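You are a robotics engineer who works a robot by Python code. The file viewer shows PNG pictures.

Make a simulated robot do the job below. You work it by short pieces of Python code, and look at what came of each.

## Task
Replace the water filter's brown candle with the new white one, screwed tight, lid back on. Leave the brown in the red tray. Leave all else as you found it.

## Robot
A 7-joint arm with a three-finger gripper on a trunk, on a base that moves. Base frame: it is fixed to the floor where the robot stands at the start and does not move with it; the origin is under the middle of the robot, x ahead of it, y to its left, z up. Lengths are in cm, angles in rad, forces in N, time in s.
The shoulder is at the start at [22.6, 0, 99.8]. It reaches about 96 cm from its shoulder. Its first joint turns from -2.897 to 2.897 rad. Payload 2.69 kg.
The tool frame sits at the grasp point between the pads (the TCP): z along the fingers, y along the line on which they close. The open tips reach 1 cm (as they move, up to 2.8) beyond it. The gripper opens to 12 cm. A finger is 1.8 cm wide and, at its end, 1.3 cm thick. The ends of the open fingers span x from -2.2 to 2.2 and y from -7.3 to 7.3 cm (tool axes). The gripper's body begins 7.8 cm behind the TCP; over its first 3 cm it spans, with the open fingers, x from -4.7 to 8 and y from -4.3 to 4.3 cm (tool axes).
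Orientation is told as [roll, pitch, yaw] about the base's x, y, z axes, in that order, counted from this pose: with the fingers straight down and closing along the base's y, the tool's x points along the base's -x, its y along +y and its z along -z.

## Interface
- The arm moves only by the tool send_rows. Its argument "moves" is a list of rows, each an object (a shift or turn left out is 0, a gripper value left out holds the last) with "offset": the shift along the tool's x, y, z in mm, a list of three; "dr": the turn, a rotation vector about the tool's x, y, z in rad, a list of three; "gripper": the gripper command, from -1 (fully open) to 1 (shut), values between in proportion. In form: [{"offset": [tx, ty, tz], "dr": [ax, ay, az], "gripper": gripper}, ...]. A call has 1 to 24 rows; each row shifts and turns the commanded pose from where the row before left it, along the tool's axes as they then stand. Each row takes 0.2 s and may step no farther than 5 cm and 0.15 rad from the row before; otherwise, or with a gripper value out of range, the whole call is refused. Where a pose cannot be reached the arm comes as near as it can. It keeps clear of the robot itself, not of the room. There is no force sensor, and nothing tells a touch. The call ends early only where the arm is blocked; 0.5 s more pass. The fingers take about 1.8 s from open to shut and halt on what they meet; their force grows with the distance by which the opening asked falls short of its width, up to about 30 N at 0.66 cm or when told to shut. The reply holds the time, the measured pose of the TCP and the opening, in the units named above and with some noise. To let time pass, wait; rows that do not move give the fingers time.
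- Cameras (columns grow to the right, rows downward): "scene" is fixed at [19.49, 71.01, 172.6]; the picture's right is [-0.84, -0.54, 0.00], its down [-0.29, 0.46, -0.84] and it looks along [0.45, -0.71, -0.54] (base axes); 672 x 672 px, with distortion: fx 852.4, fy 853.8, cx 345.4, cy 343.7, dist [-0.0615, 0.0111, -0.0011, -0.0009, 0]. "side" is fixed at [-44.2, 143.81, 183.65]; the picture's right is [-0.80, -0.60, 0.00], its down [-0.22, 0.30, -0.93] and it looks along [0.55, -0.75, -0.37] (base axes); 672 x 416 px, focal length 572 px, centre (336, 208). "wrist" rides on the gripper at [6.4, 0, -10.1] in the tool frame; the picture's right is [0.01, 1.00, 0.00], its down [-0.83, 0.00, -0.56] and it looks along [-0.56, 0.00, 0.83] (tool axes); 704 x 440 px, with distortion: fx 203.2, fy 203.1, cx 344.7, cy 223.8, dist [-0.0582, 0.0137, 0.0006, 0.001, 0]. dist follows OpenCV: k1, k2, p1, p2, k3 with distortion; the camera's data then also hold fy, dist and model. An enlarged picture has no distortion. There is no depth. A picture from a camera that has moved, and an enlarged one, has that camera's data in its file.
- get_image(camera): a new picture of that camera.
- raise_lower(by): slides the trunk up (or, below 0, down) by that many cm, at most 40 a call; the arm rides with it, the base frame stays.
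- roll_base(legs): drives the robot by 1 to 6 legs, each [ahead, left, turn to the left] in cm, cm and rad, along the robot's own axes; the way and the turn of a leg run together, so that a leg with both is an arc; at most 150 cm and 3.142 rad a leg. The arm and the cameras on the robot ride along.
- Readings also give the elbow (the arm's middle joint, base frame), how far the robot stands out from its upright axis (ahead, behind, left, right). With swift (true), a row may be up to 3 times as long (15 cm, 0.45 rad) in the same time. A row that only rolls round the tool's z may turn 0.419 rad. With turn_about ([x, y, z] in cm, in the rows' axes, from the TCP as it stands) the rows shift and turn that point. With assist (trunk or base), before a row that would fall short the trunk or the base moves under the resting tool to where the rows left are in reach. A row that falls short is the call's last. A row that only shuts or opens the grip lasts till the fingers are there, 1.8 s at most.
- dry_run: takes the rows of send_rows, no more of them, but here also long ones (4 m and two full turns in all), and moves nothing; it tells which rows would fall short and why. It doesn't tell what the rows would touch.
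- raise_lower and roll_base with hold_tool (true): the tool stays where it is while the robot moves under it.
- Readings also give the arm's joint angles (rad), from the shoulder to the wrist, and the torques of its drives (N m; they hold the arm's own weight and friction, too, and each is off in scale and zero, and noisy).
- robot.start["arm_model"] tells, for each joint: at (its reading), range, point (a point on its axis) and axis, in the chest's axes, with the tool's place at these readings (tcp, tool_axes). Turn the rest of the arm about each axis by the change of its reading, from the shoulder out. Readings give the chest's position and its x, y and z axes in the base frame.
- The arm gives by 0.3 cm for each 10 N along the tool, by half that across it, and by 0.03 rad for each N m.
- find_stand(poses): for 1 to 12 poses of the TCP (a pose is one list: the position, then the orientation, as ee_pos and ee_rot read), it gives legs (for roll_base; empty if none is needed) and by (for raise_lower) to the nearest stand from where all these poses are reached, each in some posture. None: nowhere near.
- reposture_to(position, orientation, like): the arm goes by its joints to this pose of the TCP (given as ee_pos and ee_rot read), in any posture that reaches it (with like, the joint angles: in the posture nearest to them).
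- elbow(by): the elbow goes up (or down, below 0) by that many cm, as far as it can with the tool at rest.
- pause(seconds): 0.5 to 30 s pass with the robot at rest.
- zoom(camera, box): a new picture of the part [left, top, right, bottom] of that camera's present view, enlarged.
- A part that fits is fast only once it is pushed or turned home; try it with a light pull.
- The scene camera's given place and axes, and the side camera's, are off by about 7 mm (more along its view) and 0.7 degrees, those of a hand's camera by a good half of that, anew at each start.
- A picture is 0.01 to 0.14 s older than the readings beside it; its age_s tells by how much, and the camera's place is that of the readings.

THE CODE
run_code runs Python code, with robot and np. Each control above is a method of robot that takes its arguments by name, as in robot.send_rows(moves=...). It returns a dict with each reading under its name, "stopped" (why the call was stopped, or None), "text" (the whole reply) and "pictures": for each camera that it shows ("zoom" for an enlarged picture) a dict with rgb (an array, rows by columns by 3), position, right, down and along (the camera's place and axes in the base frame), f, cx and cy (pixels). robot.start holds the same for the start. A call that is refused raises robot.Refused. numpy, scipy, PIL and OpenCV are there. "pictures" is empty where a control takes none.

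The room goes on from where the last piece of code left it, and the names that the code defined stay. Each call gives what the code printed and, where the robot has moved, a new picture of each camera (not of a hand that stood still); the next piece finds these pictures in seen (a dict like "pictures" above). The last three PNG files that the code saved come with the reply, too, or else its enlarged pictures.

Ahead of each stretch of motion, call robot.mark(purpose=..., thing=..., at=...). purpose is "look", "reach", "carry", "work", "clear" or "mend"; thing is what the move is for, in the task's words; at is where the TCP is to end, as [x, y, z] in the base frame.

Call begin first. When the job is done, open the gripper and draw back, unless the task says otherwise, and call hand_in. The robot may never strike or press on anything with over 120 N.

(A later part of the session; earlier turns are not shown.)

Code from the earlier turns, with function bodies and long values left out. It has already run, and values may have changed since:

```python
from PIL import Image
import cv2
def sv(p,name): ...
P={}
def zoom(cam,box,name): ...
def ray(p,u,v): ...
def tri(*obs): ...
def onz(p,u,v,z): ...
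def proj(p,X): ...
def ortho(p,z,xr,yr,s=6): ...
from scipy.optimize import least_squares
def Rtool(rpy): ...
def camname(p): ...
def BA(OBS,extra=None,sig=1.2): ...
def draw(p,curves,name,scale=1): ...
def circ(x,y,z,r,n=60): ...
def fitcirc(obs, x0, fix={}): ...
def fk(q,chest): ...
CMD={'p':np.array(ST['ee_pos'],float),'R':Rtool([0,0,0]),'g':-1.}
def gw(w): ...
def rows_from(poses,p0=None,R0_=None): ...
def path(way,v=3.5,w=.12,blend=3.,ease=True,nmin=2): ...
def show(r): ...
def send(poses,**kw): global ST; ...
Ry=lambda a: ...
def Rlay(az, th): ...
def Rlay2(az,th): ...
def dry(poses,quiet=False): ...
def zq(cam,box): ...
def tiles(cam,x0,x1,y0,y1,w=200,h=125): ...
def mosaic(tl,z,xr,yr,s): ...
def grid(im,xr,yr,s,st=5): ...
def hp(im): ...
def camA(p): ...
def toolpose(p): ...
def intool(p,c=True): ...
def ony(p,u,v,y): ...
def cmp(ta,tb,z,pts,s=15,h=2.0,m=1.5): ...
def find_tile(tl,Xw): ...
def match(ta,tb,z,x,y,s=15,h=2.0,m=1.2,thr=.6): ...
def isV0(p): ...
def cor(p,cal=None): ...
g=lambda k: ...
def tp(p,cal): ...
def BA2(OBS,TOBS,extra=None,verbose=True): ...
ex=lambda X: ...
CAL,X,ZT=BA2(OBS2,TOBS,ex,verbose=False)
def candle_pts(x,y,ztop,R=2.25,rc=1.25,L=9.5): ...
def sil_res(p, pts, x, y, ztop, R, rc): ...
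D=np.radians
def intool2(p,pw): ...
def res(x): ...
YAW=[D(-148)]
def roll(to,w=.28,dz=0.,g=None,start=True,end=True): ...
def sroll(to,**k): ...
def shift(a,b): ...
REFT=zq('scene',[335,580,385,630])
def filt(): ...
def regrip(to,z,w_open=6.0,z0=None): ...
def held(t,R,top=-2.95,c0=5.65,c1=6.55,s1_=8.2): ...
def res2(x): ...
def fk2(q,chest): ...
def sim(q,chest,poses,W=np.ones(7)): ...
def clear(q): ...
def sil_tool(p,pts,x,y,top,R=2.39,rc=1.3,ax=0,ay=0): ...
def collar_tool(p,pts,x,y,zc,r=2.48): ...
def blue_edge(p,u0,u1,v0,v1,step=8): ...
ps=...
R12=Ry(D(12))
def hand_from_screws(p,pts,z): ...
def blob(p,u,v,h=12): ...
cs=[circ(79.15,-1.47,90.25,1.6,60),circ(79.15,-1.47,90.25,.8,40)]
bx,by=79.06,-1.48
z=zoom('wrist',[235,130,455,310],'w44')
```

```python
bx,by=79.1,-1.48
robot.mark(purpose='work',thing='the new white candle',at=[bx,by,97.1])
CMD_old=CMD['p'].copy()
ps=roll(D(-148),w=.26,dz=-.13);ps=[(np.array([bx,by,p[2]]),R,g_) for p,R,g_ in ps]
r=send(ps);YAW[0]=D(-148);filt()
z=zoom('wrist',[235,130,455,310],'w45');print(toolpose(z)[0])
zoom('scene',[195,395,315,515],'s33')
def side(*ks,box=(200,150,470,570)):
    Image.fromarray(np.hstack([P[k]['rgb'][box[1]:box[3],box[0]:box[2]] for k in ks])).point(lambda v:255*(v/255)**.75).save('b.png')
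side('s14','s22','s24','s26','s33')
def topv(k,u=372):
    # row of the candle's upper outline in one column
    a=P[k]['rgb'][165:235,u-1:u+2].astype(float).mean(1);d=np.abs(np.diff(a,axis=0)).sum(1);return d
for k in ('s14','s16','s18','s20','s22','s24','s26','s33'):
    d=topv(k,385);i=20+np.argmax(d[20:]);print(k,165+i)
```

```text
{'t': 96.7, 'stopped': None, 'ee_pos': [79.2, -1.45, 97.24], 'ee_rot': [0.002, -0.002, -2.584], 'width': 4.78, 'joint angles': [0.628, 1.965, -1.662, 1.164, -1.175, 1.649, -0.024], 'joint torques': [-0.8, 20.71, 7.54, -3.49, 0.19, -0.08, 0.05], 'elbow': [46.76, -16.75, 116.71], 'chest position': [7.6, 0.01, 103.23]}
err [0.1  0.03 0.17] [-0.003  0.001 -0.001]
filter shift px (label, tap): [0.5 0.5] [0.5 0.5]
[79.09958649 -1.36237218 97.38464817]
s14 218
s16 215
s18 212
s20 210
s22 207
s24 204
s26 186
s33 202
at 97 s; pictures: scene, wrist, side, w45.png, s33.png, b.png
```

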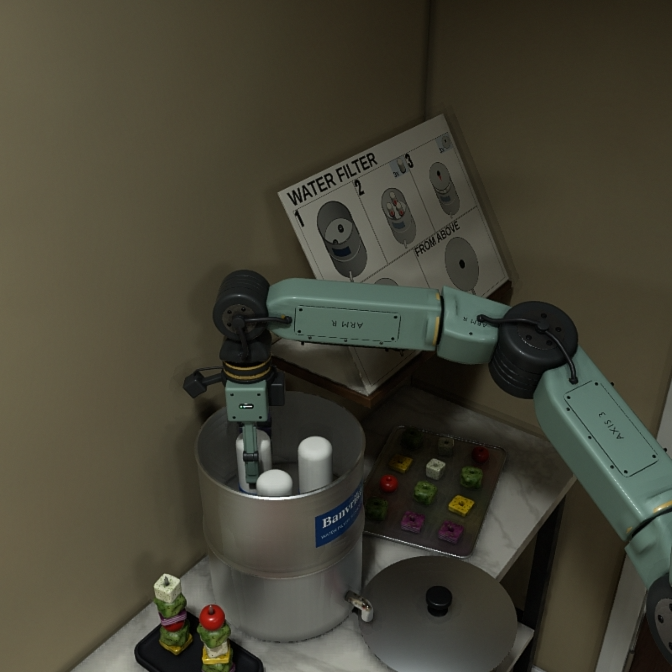

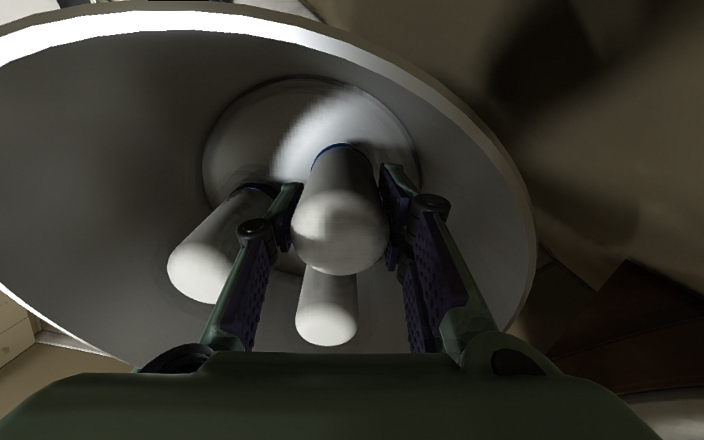

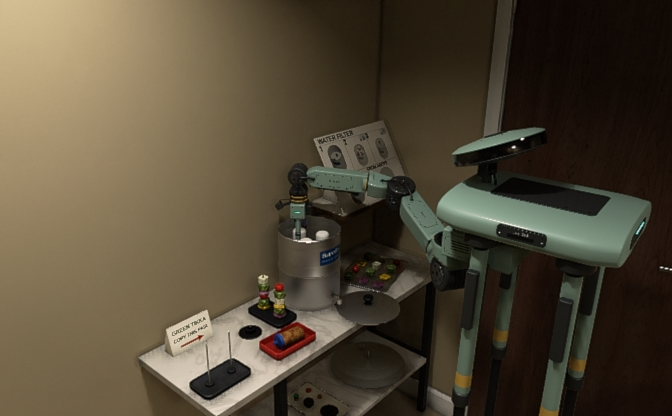

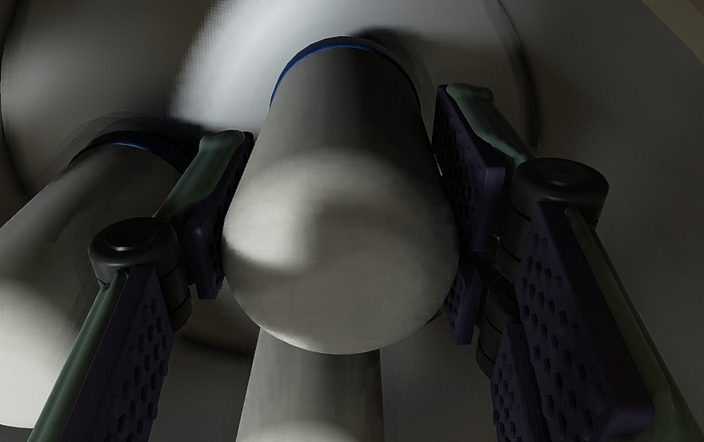

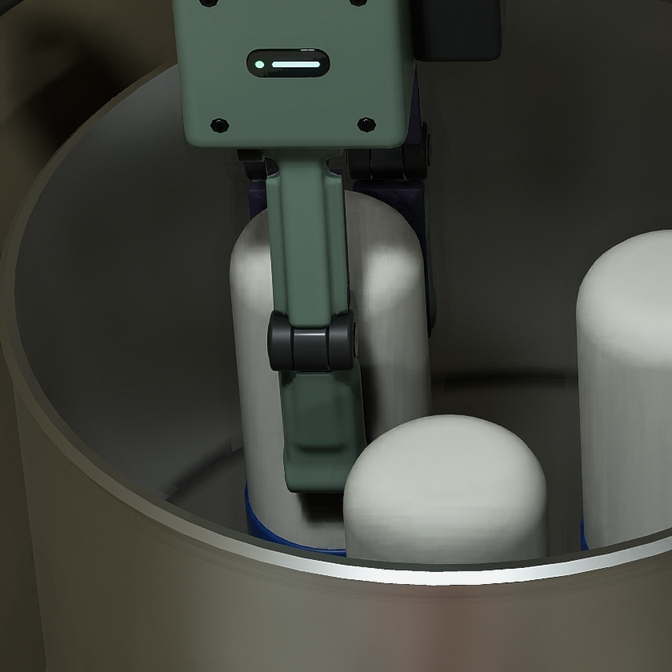

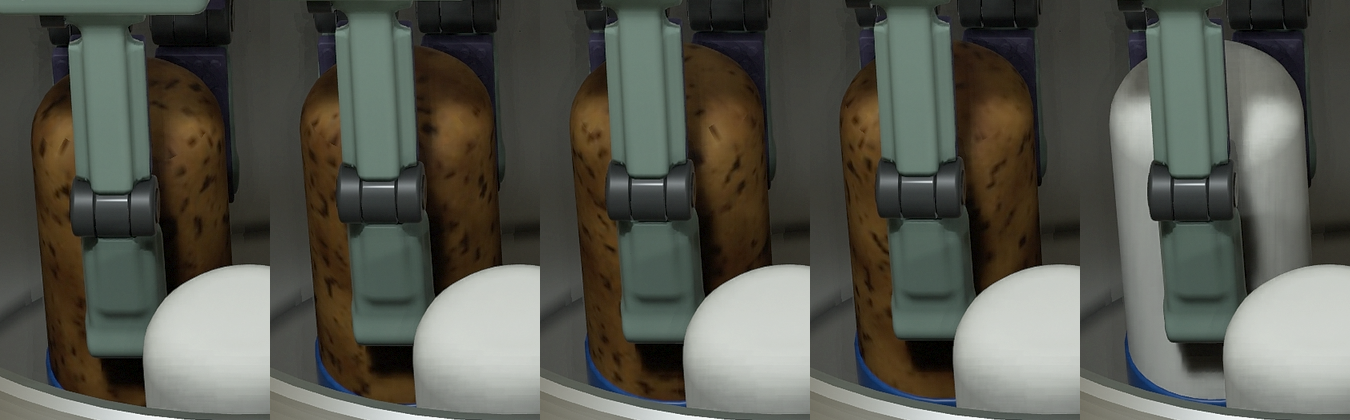

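```python
def toprow(p,u=385):
    a=p['rgb'][185:235,u-1:u+2].astype(float).mean((1,2));d=np.diff(a);i=np.argmax(d);w=np.clip(d[max(i-2,0):i+3],0,None);return round(185+(np.arange(max(i-2,0),i+3)[:len(w)]*w).sum()/w.sum(),1)
print(toprow(P['s33']))
def cw_stroke(z,name,to=-148,fr=14):
    robot.mark(purpose='work',thing='the new white candle',at=[bx,by,z-.15])
    regrip(D(fr),z)
    r=sroll(D(to),w=.28,dz=-.15);filt()
    p=zoom('scene',[195,395,315,515],name);print(name,'top row',toprow(p),'(seated 218)');return r
r=cw_stroke(97.25,'s34')
if toprow(P['s34'])-toprow(P['s33'])>1.8: r=cw_stroke(97.16,'s35')
```

```text
202.1
{'t': 100.3, 'stopped': None, 'ee_pos': [79.21, -1.45, 97.26], 'ee_rot': [-0.002, -0.002, 0.243], 'width': 4.78, 'joint angles': [0.628, 1.833, -1.457, 1.166, -1.372, 1.773, -2.812], 'joint torques': [0.33, 22.1, 9.1, -1.75, 0.14, 0.0, -0.01], 'elbow': [47.8, -17.46, 112.7], 'chest position': [7.6, 0.01, 103.23]}
err [0.11 0.03 0.01] [-0.001 -0.002 -0.001]
{'t': 103.1, 'stopped': None, 'ee_pos': [79.16, -1.46, 97.25], 'ee_rot': [-0.001, 0.001, -2.593], 'width': 4.78, 'joint angles': [0.627, 1.963, -1.662, 1.161, -1.173, 1.649, -0.019], 'joint torques': [-1.12, 20.4, 7.84, -2.48, 0.75, 0.23, 0.1], 'elbow': [46.7, -16.65, 116.63], 'chest position': [7.61, 0.0, 103.19]}
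err [0.06 0.02 0.15] [ 0.001 -0.    -0.01 ]
filter shift px (label, tap): [0.5 0.5] [0.5 0.5]
s34 top row 204.9 (seated 218)
{'t': 107.4, 'stopped': None, 'ee_pos': [79.11, -1.5, 97.2], 'ee_rot': [0.002, 0.0, 0.24], 'width': 4.78, 'joint angles': [0.628, 1.831, -1.457, 1.164, -1.372, 1.775, -2.81], 'joint torques': [-1.31, 21.39, 9.47, -1.14, 0.68, 0.03, 0.08], 'elbow': [47.83, -17.28, 112.81], 'chest position': [7.62, 0.0, 103.19]}
err [ 0.01 -0.02  0.04] [ 0.002  0.    -0.004]
{'t': 110.2, 'stopped': None, 'ee_pos': [79.14, -1.42, 97.07], 'ee_rot': [0.002, 0.001, -2.59], 'width': 4.78, 'joint angles': [0.63, 1.958, -1.653, 1.169, -1.185, 1.648, -0.016], 'joint torques': [0.81, 20.9, 8.3, -3.36, 0.13, 0.03, 0.05], 'elbow': [46.77, -16.92, 116.64], 'chest position': [7.61, 0.01, 103.2]}
err [0.04 0.06 0.06] [-0.001 -0.002 -0.007]
filter shift px (label, tap): [0.5 0.5] [0.5 0.5]
s35 top row 207.6 (seated 218)
at 110 s; pictures: scene, wrist, side, s34.png, s35.png
```

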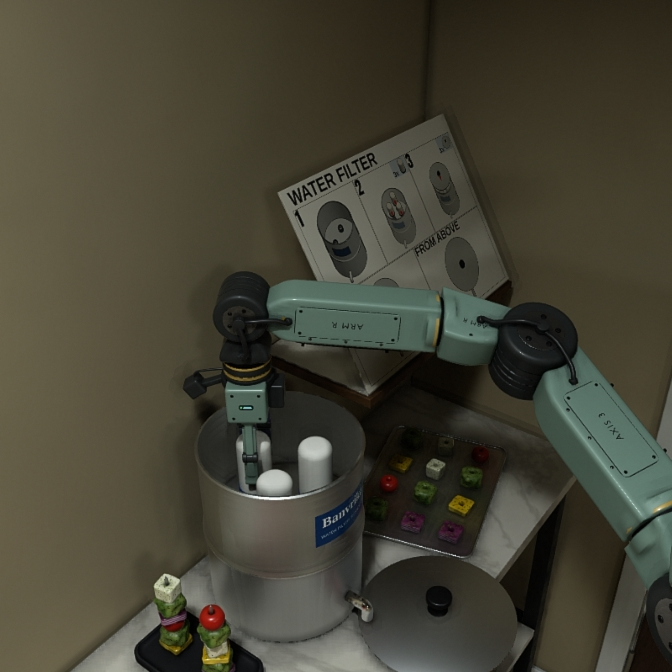

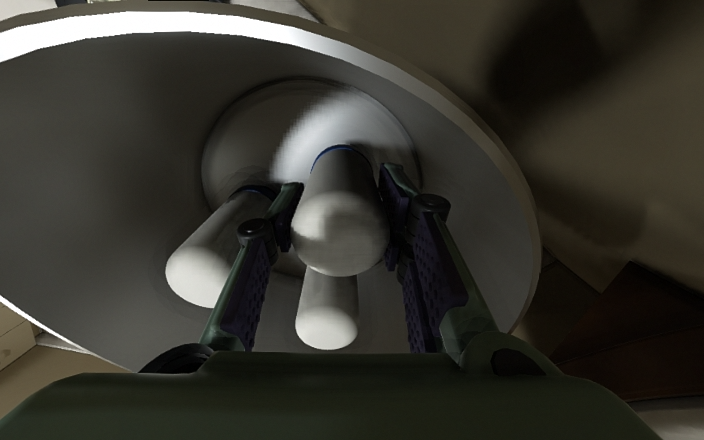

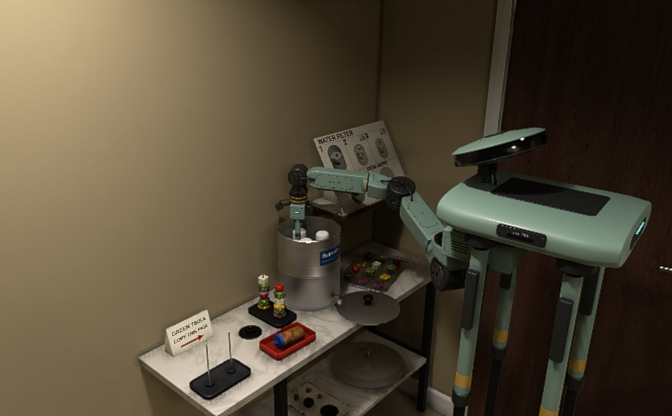

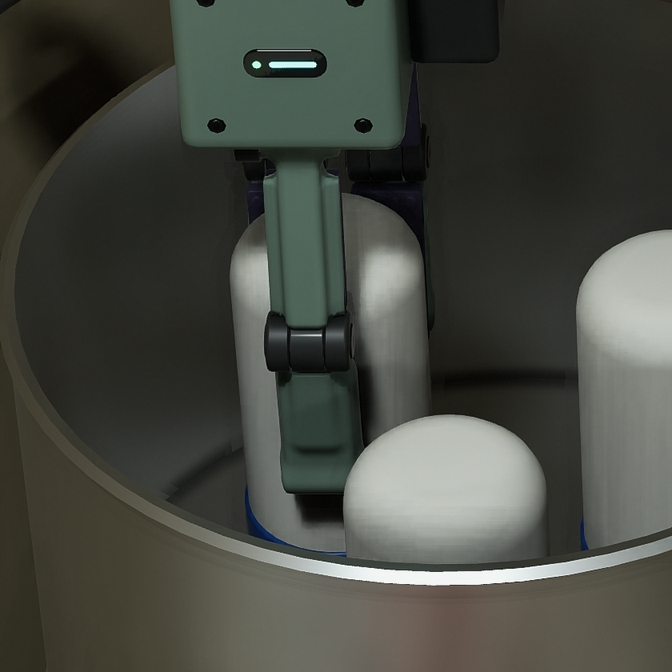

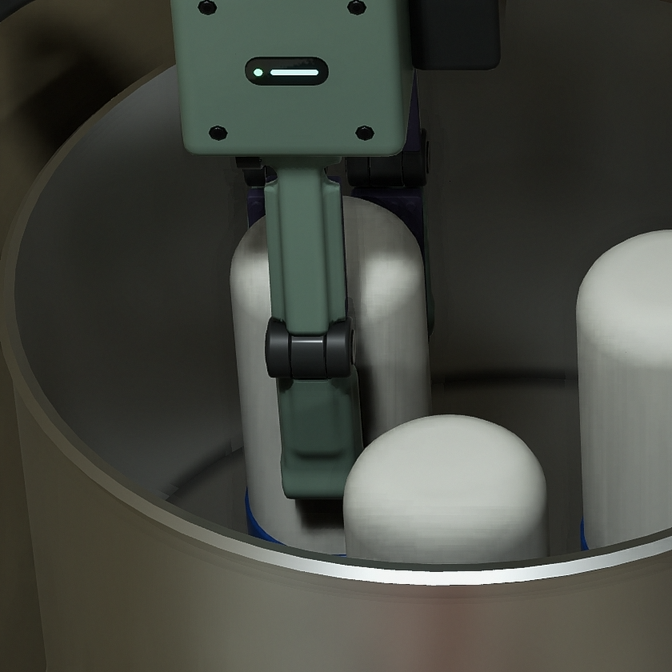

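```python
prev=toprow(P['s35'])
for z_,nm in [(97.07,'s36'),(96.98,'s37'),(96.89,'s38')]:
    r=cw_stroke(z_,nm);now=toprow(P[nm])
    if now-prev<2.2 or abs(r['joint torques'][6])>.3: print('check');break
    prev=now
side('s14','s16','s36','s37','s38')
```

```text
{'t': 114.0, 'stopped': None, 'ee_pos': [79.16, -1.39, 97.1], 'ee_rot': [-0.001, 0.001, 0.239], 'width': 4.78, 'joint angles': [0.628, 1.829, -1.456, 1.166, -1.377, 1.777, -2.806], 'joint torques': [-1.14, 22.16, 9.0, -1.39, 0.43, 0.17, -0.02], 'elbow': [47.69, -17.53, 112.84], 'chest position': [7.63, -0.01, 103.2]}
err [0.06 0.09 0.03] [-0.001  0.001 -0.005]
{'t': 116.8, 'stopped': None, 'ee_pos': [79.27, -1.45, 97.05], 'ee_rot': [-0.002, -0.001, -2.585], 'width': 4.78, 'joint angles': [0.632, 1.946, -1.642, 1.169, -1.197, 1.651, -0.016], 'joint torques': [0.01, 20.35, 7.54, -3.35, 0.13, 0.08, 0.04], 'elbow': [46.88, -17.08, 116.39], 'chest position': [7.66, 0.06, 103.36]}
err [0.17 0.03 0.13] [ 0.001  0.002 -0.002]
filter shift px (label, tap): [0.5 0.5] [0.5 0.5]
s36 top row 210.2 (seated 218)
{'t': 120.6, 'stopped': None, 'ee_pos': [79.25, -1.44, 97.04], 'ee_rot': [0.0, 0.004, 0.245], 'width': 4.84, 'joint angles': [0.628, 1.82, -1.452, 1.168, -1.381, 1.777, -2.813], 'joint torques': [-0.28, 21.35, 9.23, -1.81, 0.23, -0.15, 0.01], 'elbow': [47.74, -17.45, 112.85], 'chest position': [7.67, 0.06, 103.36]}
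err [0.15 0.04 0.06] [-0.001  0.004  0.001]
{'t': 123.4, 'stopped': None, 'ee_pos': [79.13, -1.34, 97.02], 'ee_rot': [0.002, 0.003, -2.584], 'width': 4.84, 'joint angles': [0.634, 1.958, -1.653, 1.173, -1.185, 1.642, -0.017], 'joint torques': [-0.1, 20.22, 7.54, -2.9, 0.18, 0.15, 0.09], 'elbow': [46.64, -16.88, 116.47], 'chest position': [7.64, 0.02, 103.08]}
err [0.03 0.14 0.19] [-0.    -0.004 -0.001]
filter shift px (label, tap): [0.5 0.5] [0.5 0.5]
s37 top row 213.0 (seated 218)
{'t': 127.3, 'stopped': None, 'ee_pos': [79.13, -1.38, 96.99], 'ee_rot': [-0.001, 0.003, 0.242], 'width': 4.84, 'joint angles': [0.627, 1.826, -1.457, 1.164, -1.375, 1.775, -2.81], 'joint torques': [-0.18, 21.59, 9.48, -2.06, 0.17, -0.16, 0.01], 'elbow': [48.01, -17.33, 112.51], 'chest position': [7.65, 0.02, 103.08]}
err [0.03 0.1  0.1 ] [-0.002  0.003 -0.002]
{'t': 130.1, 'stopped': None, 'ee_pos': [79.14, -1.43, 96.81], 'ee_rot': [0.004, 0.002, -2.588], 'width': 4.84, 'joint angles': [0.634, 1.953, -1.653, 1.173, -1.187, 1.642, -0.014], 'joint torques': [-0.02, 20.14, 7.74, -2.96, 0.17, 0.08, 0.08], 'elbow': [46.43, -16.8, 116.31], 'chest position': [7.65, 0.01, 103.3]}
err [0.04 0.05 0.07] [-0.002 -0.004 -0.005]
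filter shift px (label, tap): [0.5 0.5] [0.5 0.5]
s38 top row 215.8 (seated 218)
at 130 s; pictures: scene, wrist, side, s37.png, s38.png, b.png
```

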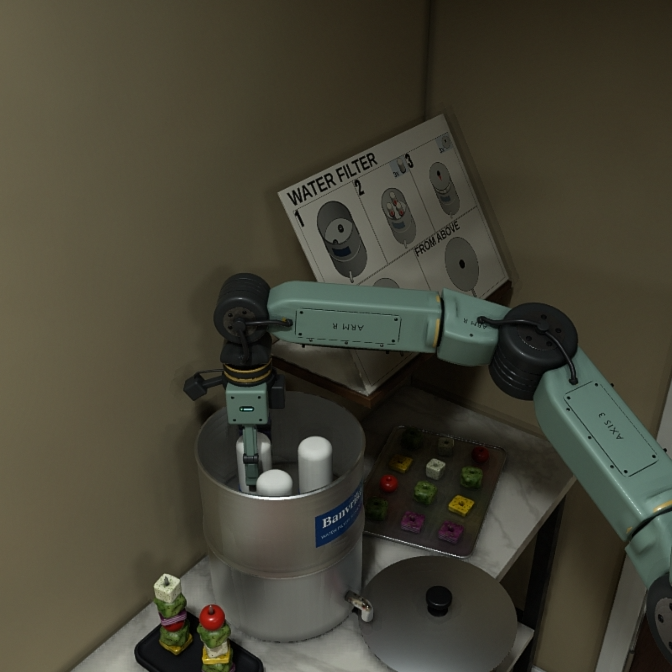

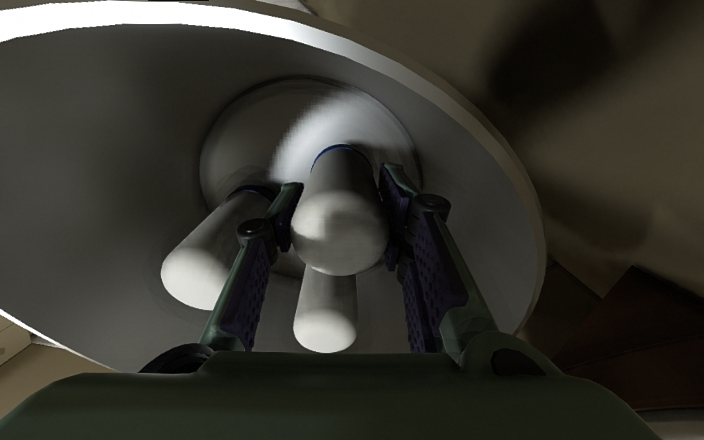

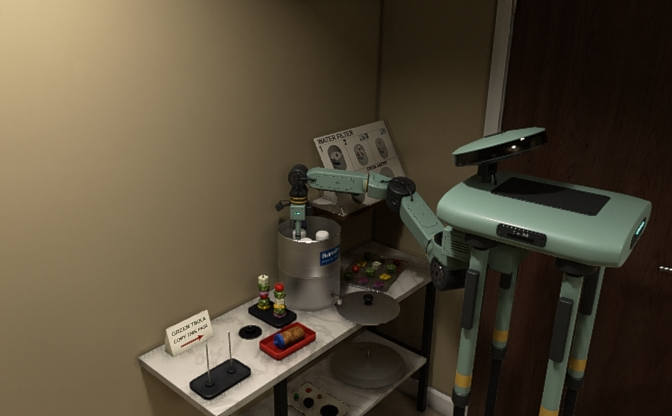

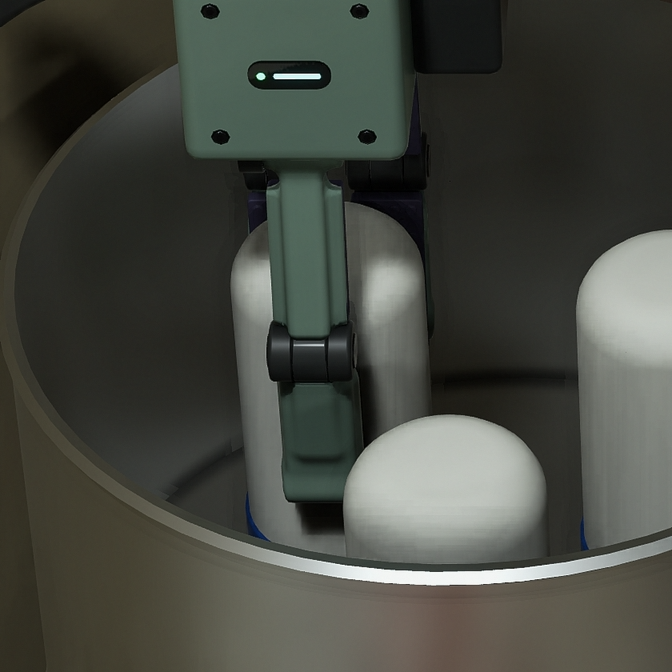

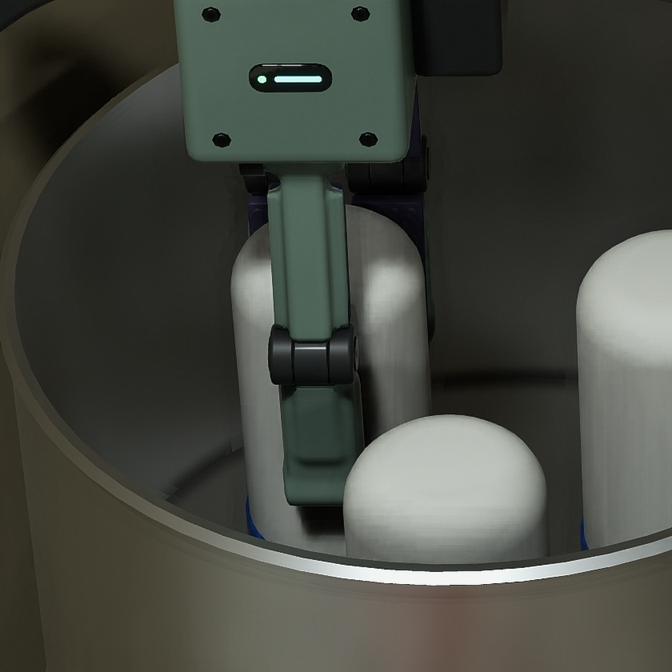

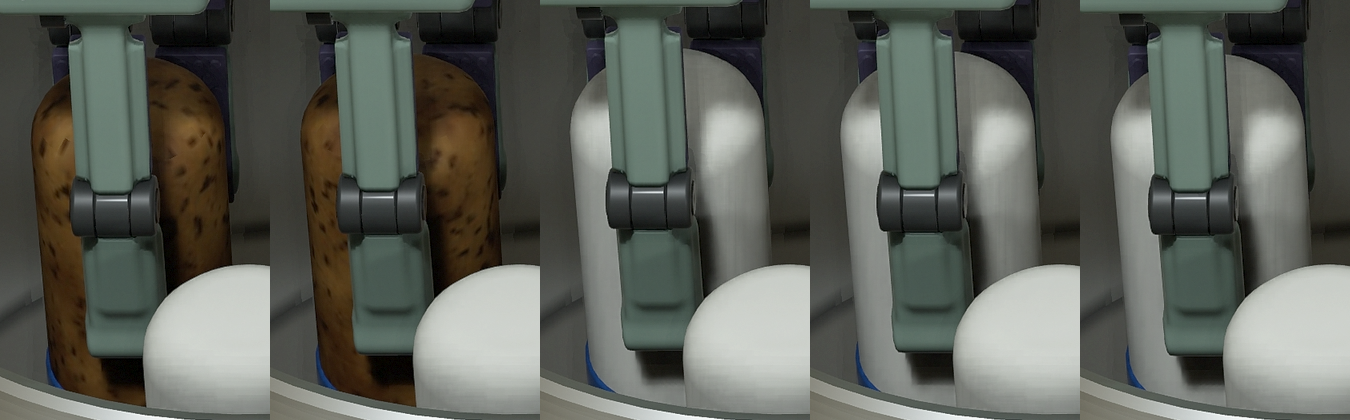

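```python
robot.mark(purpose='work',thing='the new white candle',at=[bx,by,96.7])
regrip(D(14),96.8)
r=sroll(D(-80),w=.26,dz=-.1);filt()
def fshift():
    return np.abs(np.array(shift(REFT,zq('scene',[335,580,385,630]))[0])-.5).max()
for a in (-92,-102,-110,-118,-126):
    if abs(r['joint torques'][6])>.45 or fshift()>3: break
    r=sroll(D(a),w=.12,start=False,end=False);print(a,'tau7',r['joint torques'][6],'yaw lag',round(np.degrees(r['ee_rot'][2])-a,2),'filter',round(fshift(),1))
zoom('scene',[195,395,315,515],'s39');zoom('wrist',[235,130,455,310],'w46')
```

```text
{'t': 134.0, 'stopped': None, 'ee_pos': [79.11, -1.47, 96.76], 'ee_rot': [0.002, -0.002, 0.242], 'width': 4.79, 'joint angles': [0.634, 1.822, -1.456, 1.175, -1.377, 1.768, -2.806], 'joint torques': [-0.37, 21.96, 8.97, -1.85, 0.14, -0.1, -0.07], 'elbow': [47.95, -17.94, 112.36], 'chest position': [7.66, 0.01, 103.3]}
err [ 0.01  0.01 -0.04] [ 0.002 -0.001 -0.002]
{'t': 136.0, 'stopped': None, 'ee_pos': [79.04, -1.48, 96.81], 'ee_rot': [0.003, -0.001, -1.391], 'width': 4.79, 'joint angles': [0.637, 1.88, -1.543, 1.18, -1.297, 1.71, -1.185], 'joint torques': [0.14, 22.13, 8.81, -2.78, 0.16, -0.15, 0.24], 'elbow': [47.11, -17.67, 114.33], 'chest position': [7.67, 0.01, 103.29]}
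err [-0.06  0.    0.11] [-0.    -0.003  0.005]
filter shift px (label, tap): [0.5 0.5] [0.5 0.5]
{'t': 136.7, 'stopped': None, 'ee_pos': [79.05, -1.49, 96.8], 'ee_rot': [0.004, 0.003, -1.598], 'width': 4.79, 'joint angles': [0.639, 1.904, -1.578, 1.176, -1.257, 1.686, -0.99], 'joint torques': [-0.34, 21.41, 8.91, -3.56, 0.07, 0.02, 0.24], 'elbow': [47.07, -17.26, 115.02], 'chest position': [7.6, -0.03, 103.16]}
err [-0.05 -0.01  0.1 ] [ 0.003 -0.004  0.008]
-92 tau7 0.24 yaw lag 0.44 filter 0.0
{'t': 137.4, 'stopped': None, 'ee_pos': [79.2, -1.32, 96.7], 'ee_rot': [-0.001, 0.003, -1.752], 'width': 4.84, 'joint angles': [0.635, 1.913, -1.59, 1.173, -1.246, 1.681, -0.836], 'joint torques': [2.81, 21.0, 7.97, -4.07, -0.26, 0.57, 0.83], 'elbow': [47.44, -17.35, 115.04], 'chest position': [7.62, -0.01, 103.16]}
err [0.1  0.16 0.  ] [0.003 0.    0.028]
-102 tau7 0.83 yaw lag 1.62 filter 0.0
at 137 s; pictures: scene, wrist, side, s39.png, w46.png
```

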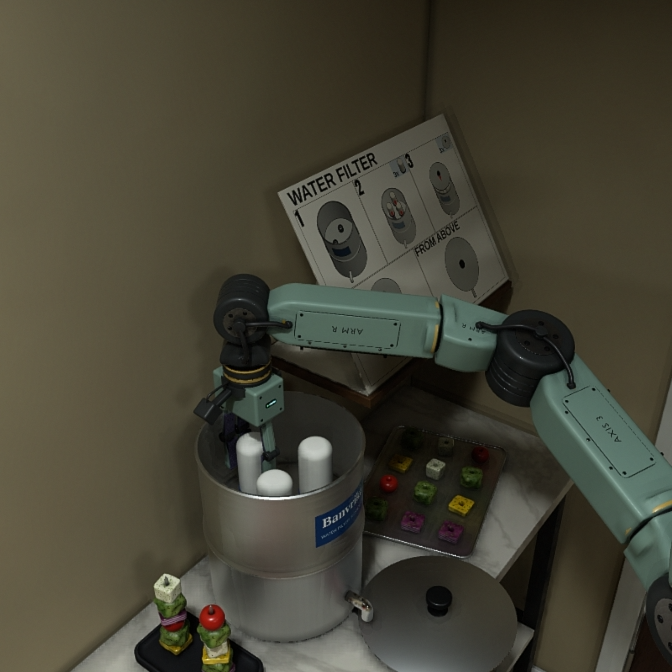

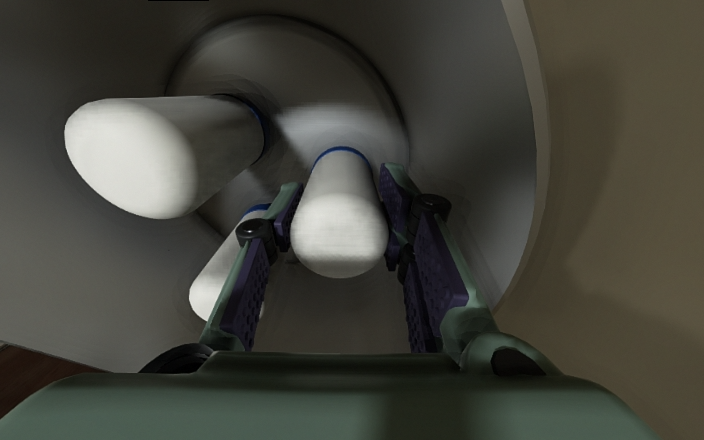

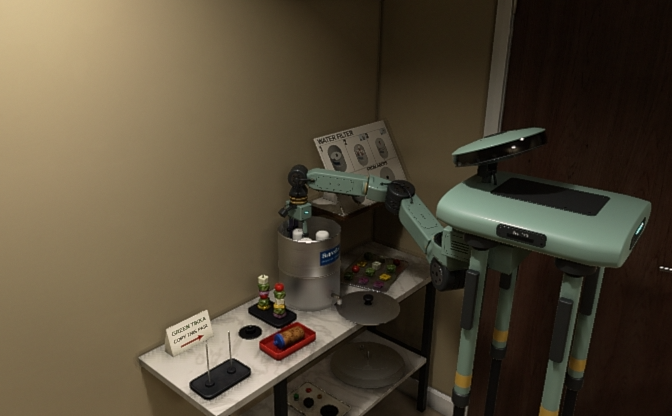

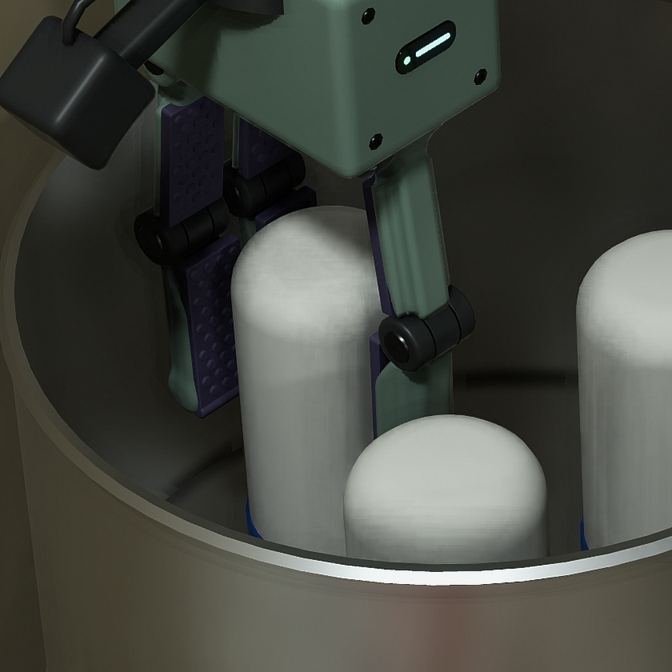

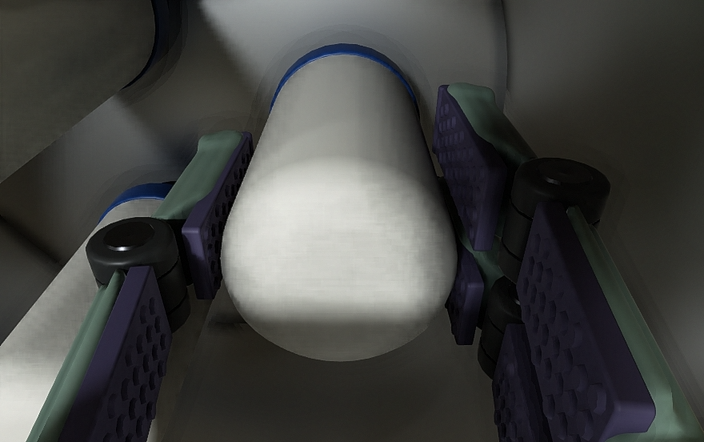

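```python
robot.mark(purpose='work',thing='the new white candle',at=[bx,by,96.7])
A=zq('scene',[230,425,280,475])
r=sroll(D(-107),w=.12,start=False,end=False);print('tau7',r['joint torques'][6],'yaw lag',round(np.degrees(r['ee_rot'][2])+107,2),'filter',round(fshift(),1))
z=zoom('scene',[225,420,345,510],'s40')
def edge_v(p,u,v0,v1):
    a=p['rgb'][v0:v1,u-1:u+2].astype(float).mean(1);d=np.abs(np.diff(a,axis=0)).sum(1);i=np.argmax(d);k=np.arange(max(i-1,0),min(i+2,len(d)));return round(v0+(k*d[k]).sum()/d[k].sum(),1)
print('brown seated',[edge_v(P['s13'],u,140,v1) for u,v1 in ((130,165),(150,160),(170,160))],'white',[edge_v(z,u,140,v1) for u,v1 in ((130,165),(150,160),(170,160))])
Image.fromarray(np.hstack([P['s13']['rgb'][100:560,30:330],z['rgb'][100:560,30:330]])).resize((1200,920)).save('b.png')
```

```text
{'t': 138.0, 'stopped': None, 'ee_pos': [79.08, -1.49, 96.62], 'ee_rot': [-0.003, 0.004, -1.851], 'width': 4.78, 'joint angles': [0.637, 1.915, -1.595, 1.171, -1.237, 1.679, -0.742], 'joint torques': [0.25, 21.23, 8.77, -3.78, -0.02, 0.13, 0.78], 'elbow': [46.91, -17.43, 115.31], 'chest position': [7.6, -0.03, 103.16]}
err [-0.02 -0.01 -0.08] [0.005 0.002 0.017]
tau7 0.78 yaw lag 0.95 filter 0.0
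brown seated [np.float64(153.9), np.float64(150.8), np.float64(151.8)] white [np.float64(153.7), np.float64(149.6), np.float64(148.9)]
at 138 s; pictures: scene, wrist, side, s40.png, b.png
```

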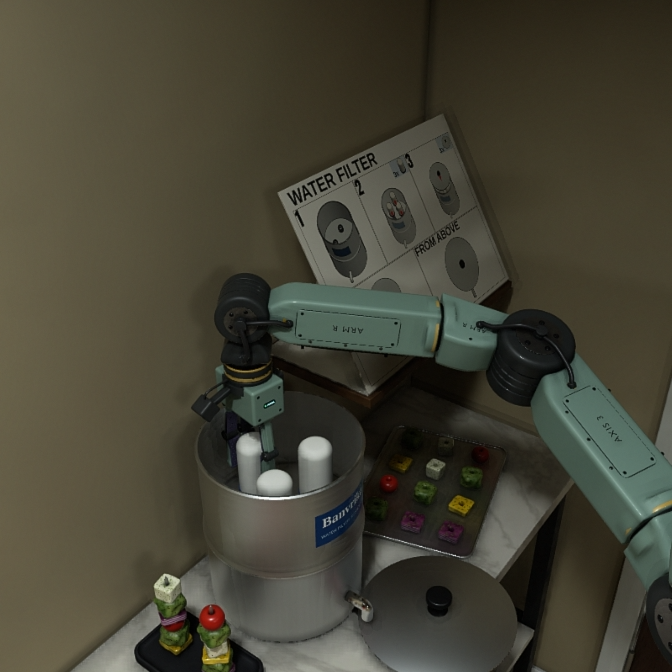

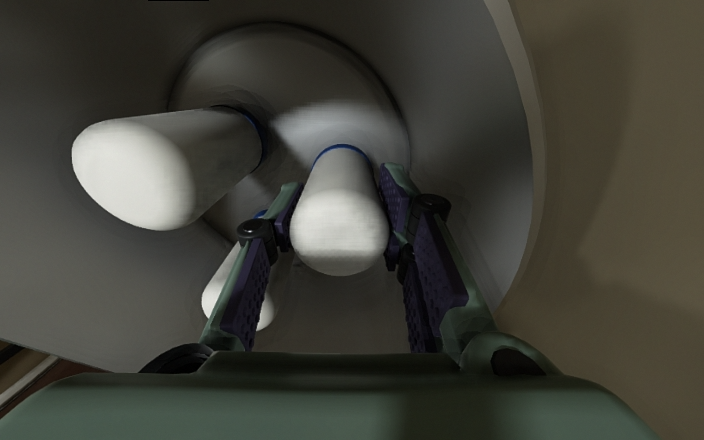

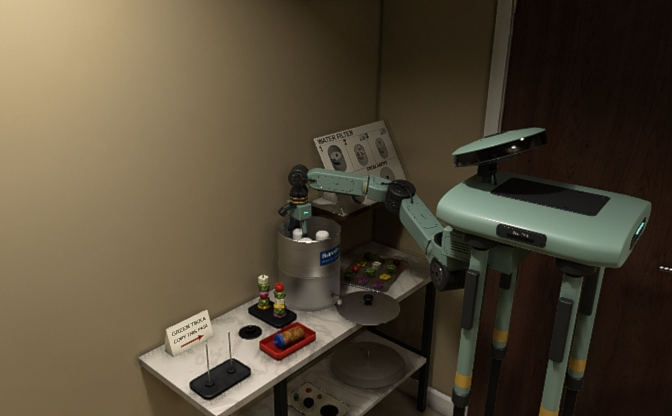

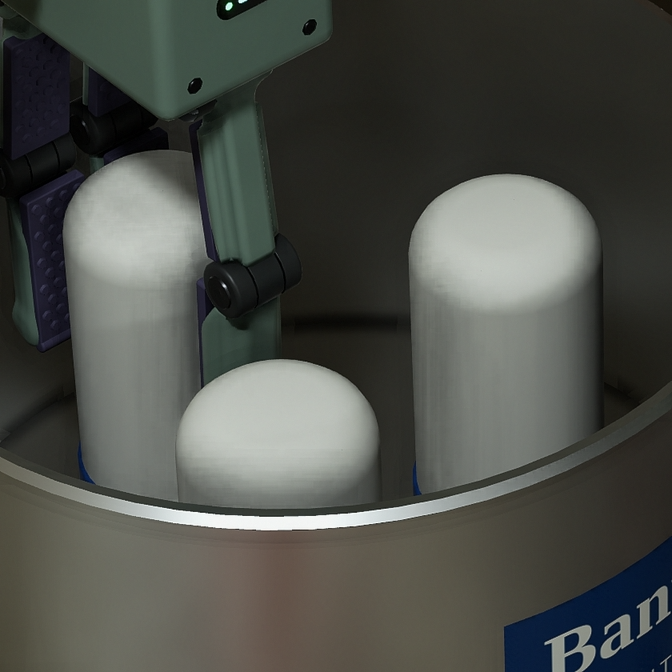

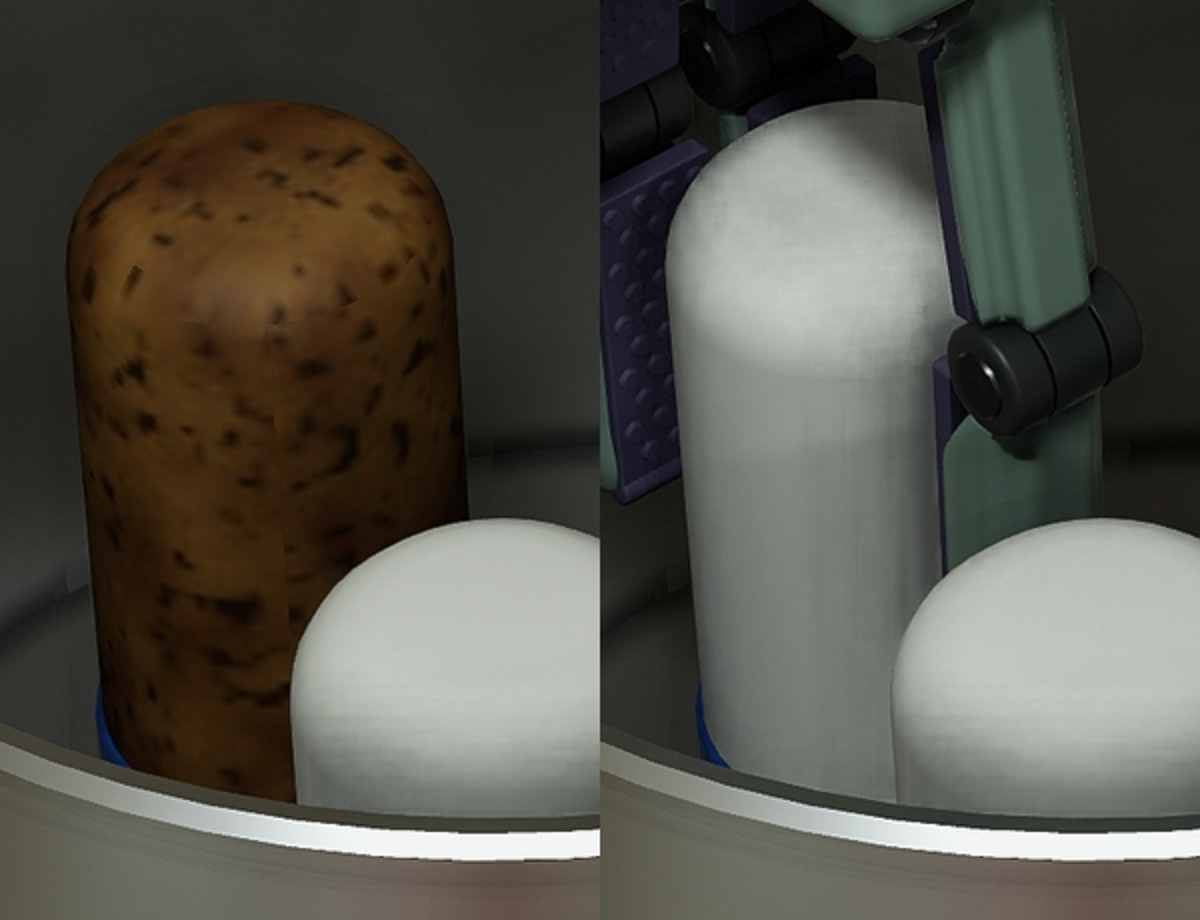

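```python
robot.mark(purpose='clear',thing='the new white candle',at=[79,-1.5,106])
p0_=CMD['p'].copy();R=CMD['R']
first=[(p0_,R,gw(6.1))]
CMD['g']=gw(6.1)
ps=path([((79.1,-1.5,102),Ry(D(-102)),None),((77,-1.8,107.5),Ry(D(-88)),None),((55,-6,108),Ry(D(-35)),gw(6.4)),((51.8,-7.05,96),Ry(D(-10)),None),((51.8,-7.05,84.5),Ry(0),None)],v=3.6,w=.135,blend=4)
for p,_,_ in ps: print(p.round(1),round(np.hypot(p[0]-74,p[1]+1),1),end=' | ')
print(len(ps))
d=dry(first+ps)
if 'would fall short' not in d:
    r=send(first+ps[:4]) if False else None
    robot.mark(purpose='reach',thing="the water filter's lid",at=[51.8,-7.05,79.5])
    r=send(first+ps)
    z=zoom('wrist',[255,100,435,250],'w47');print(toolpose(z)[0])
    cs=[circ(51.8,-7.05,78.8,1.88),circ(51.8,-7.05,78.1,1.88),circ(51.8,-7.05,76.05,1.5)]
    draw(z,cs,'a.png');z=zoom('scene',[225,420,345,510],'s41');filt()
    print('brown seated',[edge_v(P['s13'],u,140,v1) for u,v1 in ((130,165),(150,160),(170,160),(190,165))],'white',[edge_v(z,u,140,v1) for u,v1 in ((130,165),(150,160),(170,160),(190,165))])
```

```text
[79.1 -1.5 97.9] 5.1 | [ 79.1  -1.5 100.5] 5.1 | [ 78.4  -1.6 103.7] 4.4 | [ 77.1  -1.8 106.2] 3.2 | [ 74.6  -2.3 107.4] 1.4 | [ 71.4  -2.9 107.6] 3.2 | [ 68.2  -3.5 107.7] 6.3 | [ 65.   -4.1 107.8] 9.5 | [ 61.9  -4.7 107.8] 12.7 | [ 58.7  -5.3 107.9] 15.9 | [ 55.9  -5.8 107.2] 18.7 | [ 54.3  -6.2 105. ] 20.4 | [ 53.3  -6.6 101.7] 21.4 | [52.5 -6.8 98.3] 22.3 | [51.9 -7.  94.8] 22.9 | [51.8 -7.  91.3] 23.0 | [51.8 -7.  87.7] 23.0 | [51.8 -7.  85.6] 23.0 | [51.8 -7.  84.5] 23.0 | 19
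every row is in reach
{'t': 143.1, 'stopped': None, 'ee_pos': [51.83, -6.84, 84.47], 'ee_rot': [0.0, -0.004, 0.001], 'width': 6.22, 'joint angles': [1.363, 1.627, -1.447, 2.323, -1.449, 1.621, -2.176], 'joint torques': [0.32, 12.89, 9.03, -1.31, -0.08, -0.2, 0.0], 'elbow': [28.47, -34.28, 105.7], 'chest position': [7.64, 0.04, 103.21]}
err [ 0.03  0.21 -0.03] [ 0.    -0.004  0.001]
[51.73565673 -6.88898521 84.44991265]
filter shift px (label, tap): [0.5 0.5] [0.5 0.5]
brown seated [np.float64(153.9), np.float64(150.8), np.float64(151.8), np.float64(152.0)] white [np.float64(153.7), np.float64(149.7), np.float64(149.0), np.float64(151.8)]
at 143 s; pictures: scene, wrist, side, w47.png, a.png, s41.png
```

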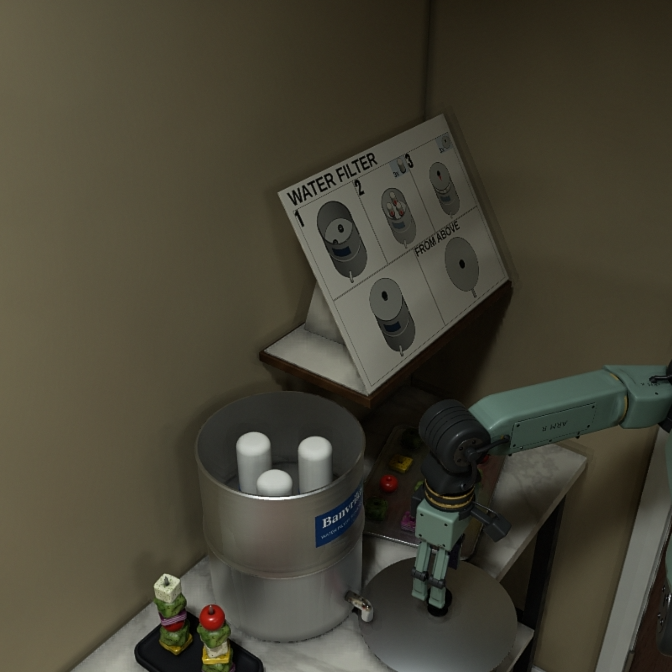

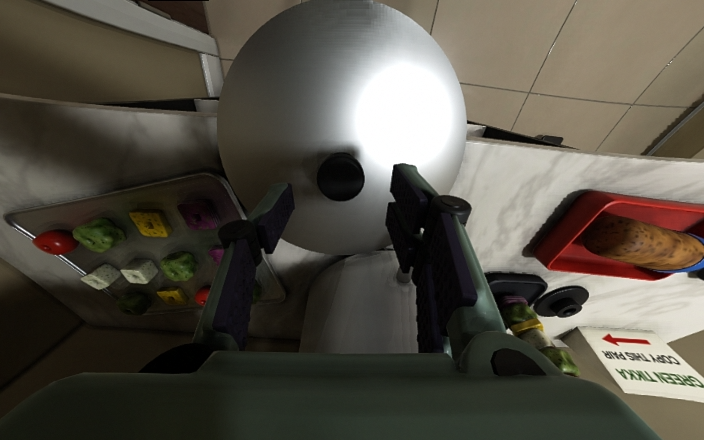

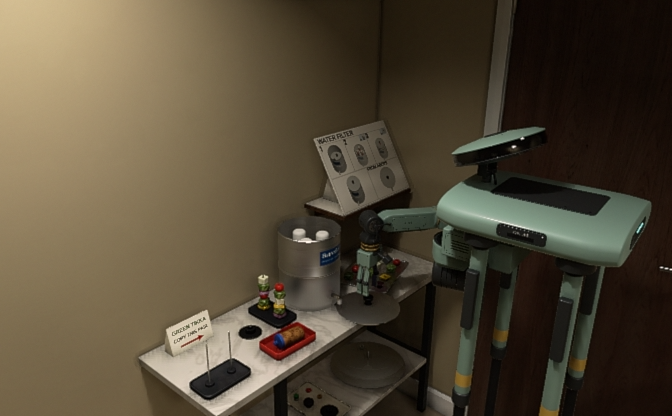

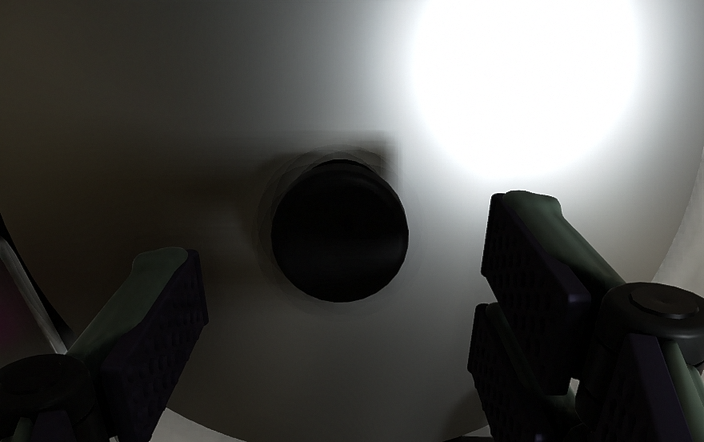

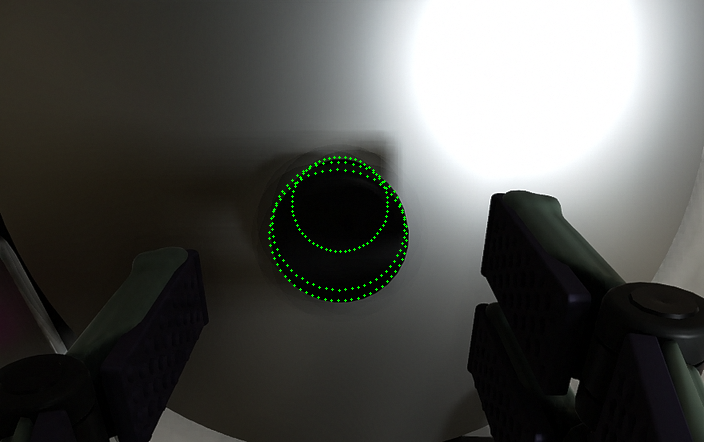

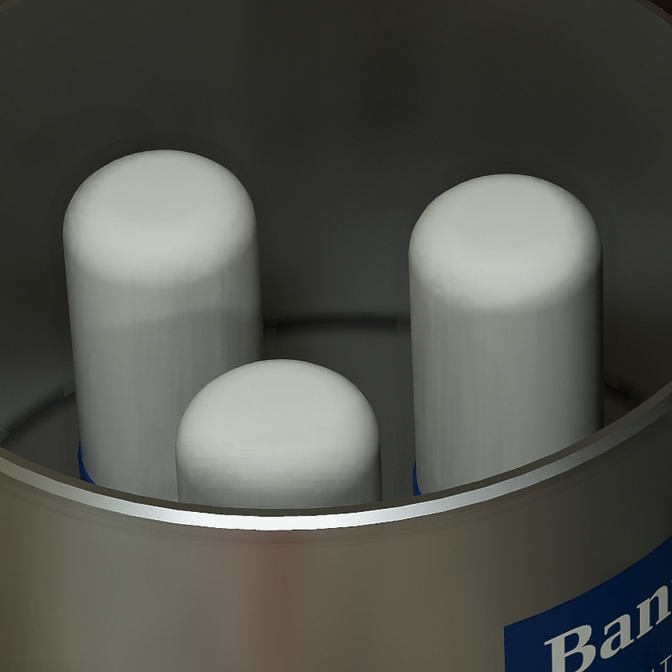

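```python
robot.mark(purpose='reach',thing="the water filter's lid",at=[51.8,-7.05,79.35])
q=np.array([51.84,-7.15,79.35])
r=send(path([(q,Ry(0),gw(5.8))],v=1.8)+[(q,Ry(0),1.)])
z=zoom('wrist',[255,150,435,300],'w48');print(toolpose(z)[0])
Image.fromarray(np.vstack([P['w13']['rgb'],z['rgb']])).point(lambda v:255*(v/255)**.6).save('a.png')
zoom('side',[320,280,400,330],'d26')
```

```text
{'t': 145.4, 'stopped': None, 'ee_pos': [51.68, -6.8, 79.27], 'ee_rot': [0.0, 0.003, 0.003], 'width': 3.71, 'joint angles': [1.363, 1.573, -1.583, 2.328, -1.576, 1.562, -2.178], 'joint torques': [0.31, 13.03, 8.9, -0.7, -0.02, -0.13, -0.01], 'elbow': [28.67, -34.56, 103.09], 'chest position': [7.64, 0.04, 103.21]}
err [-0.16  0.35 -0.08] [-0.     0.003  0.003]
[51.78677471 -7.08352768 79.29909379]
at 145 s; pictures: scene, wrist, side, w48.png, a.png, d26.png
```

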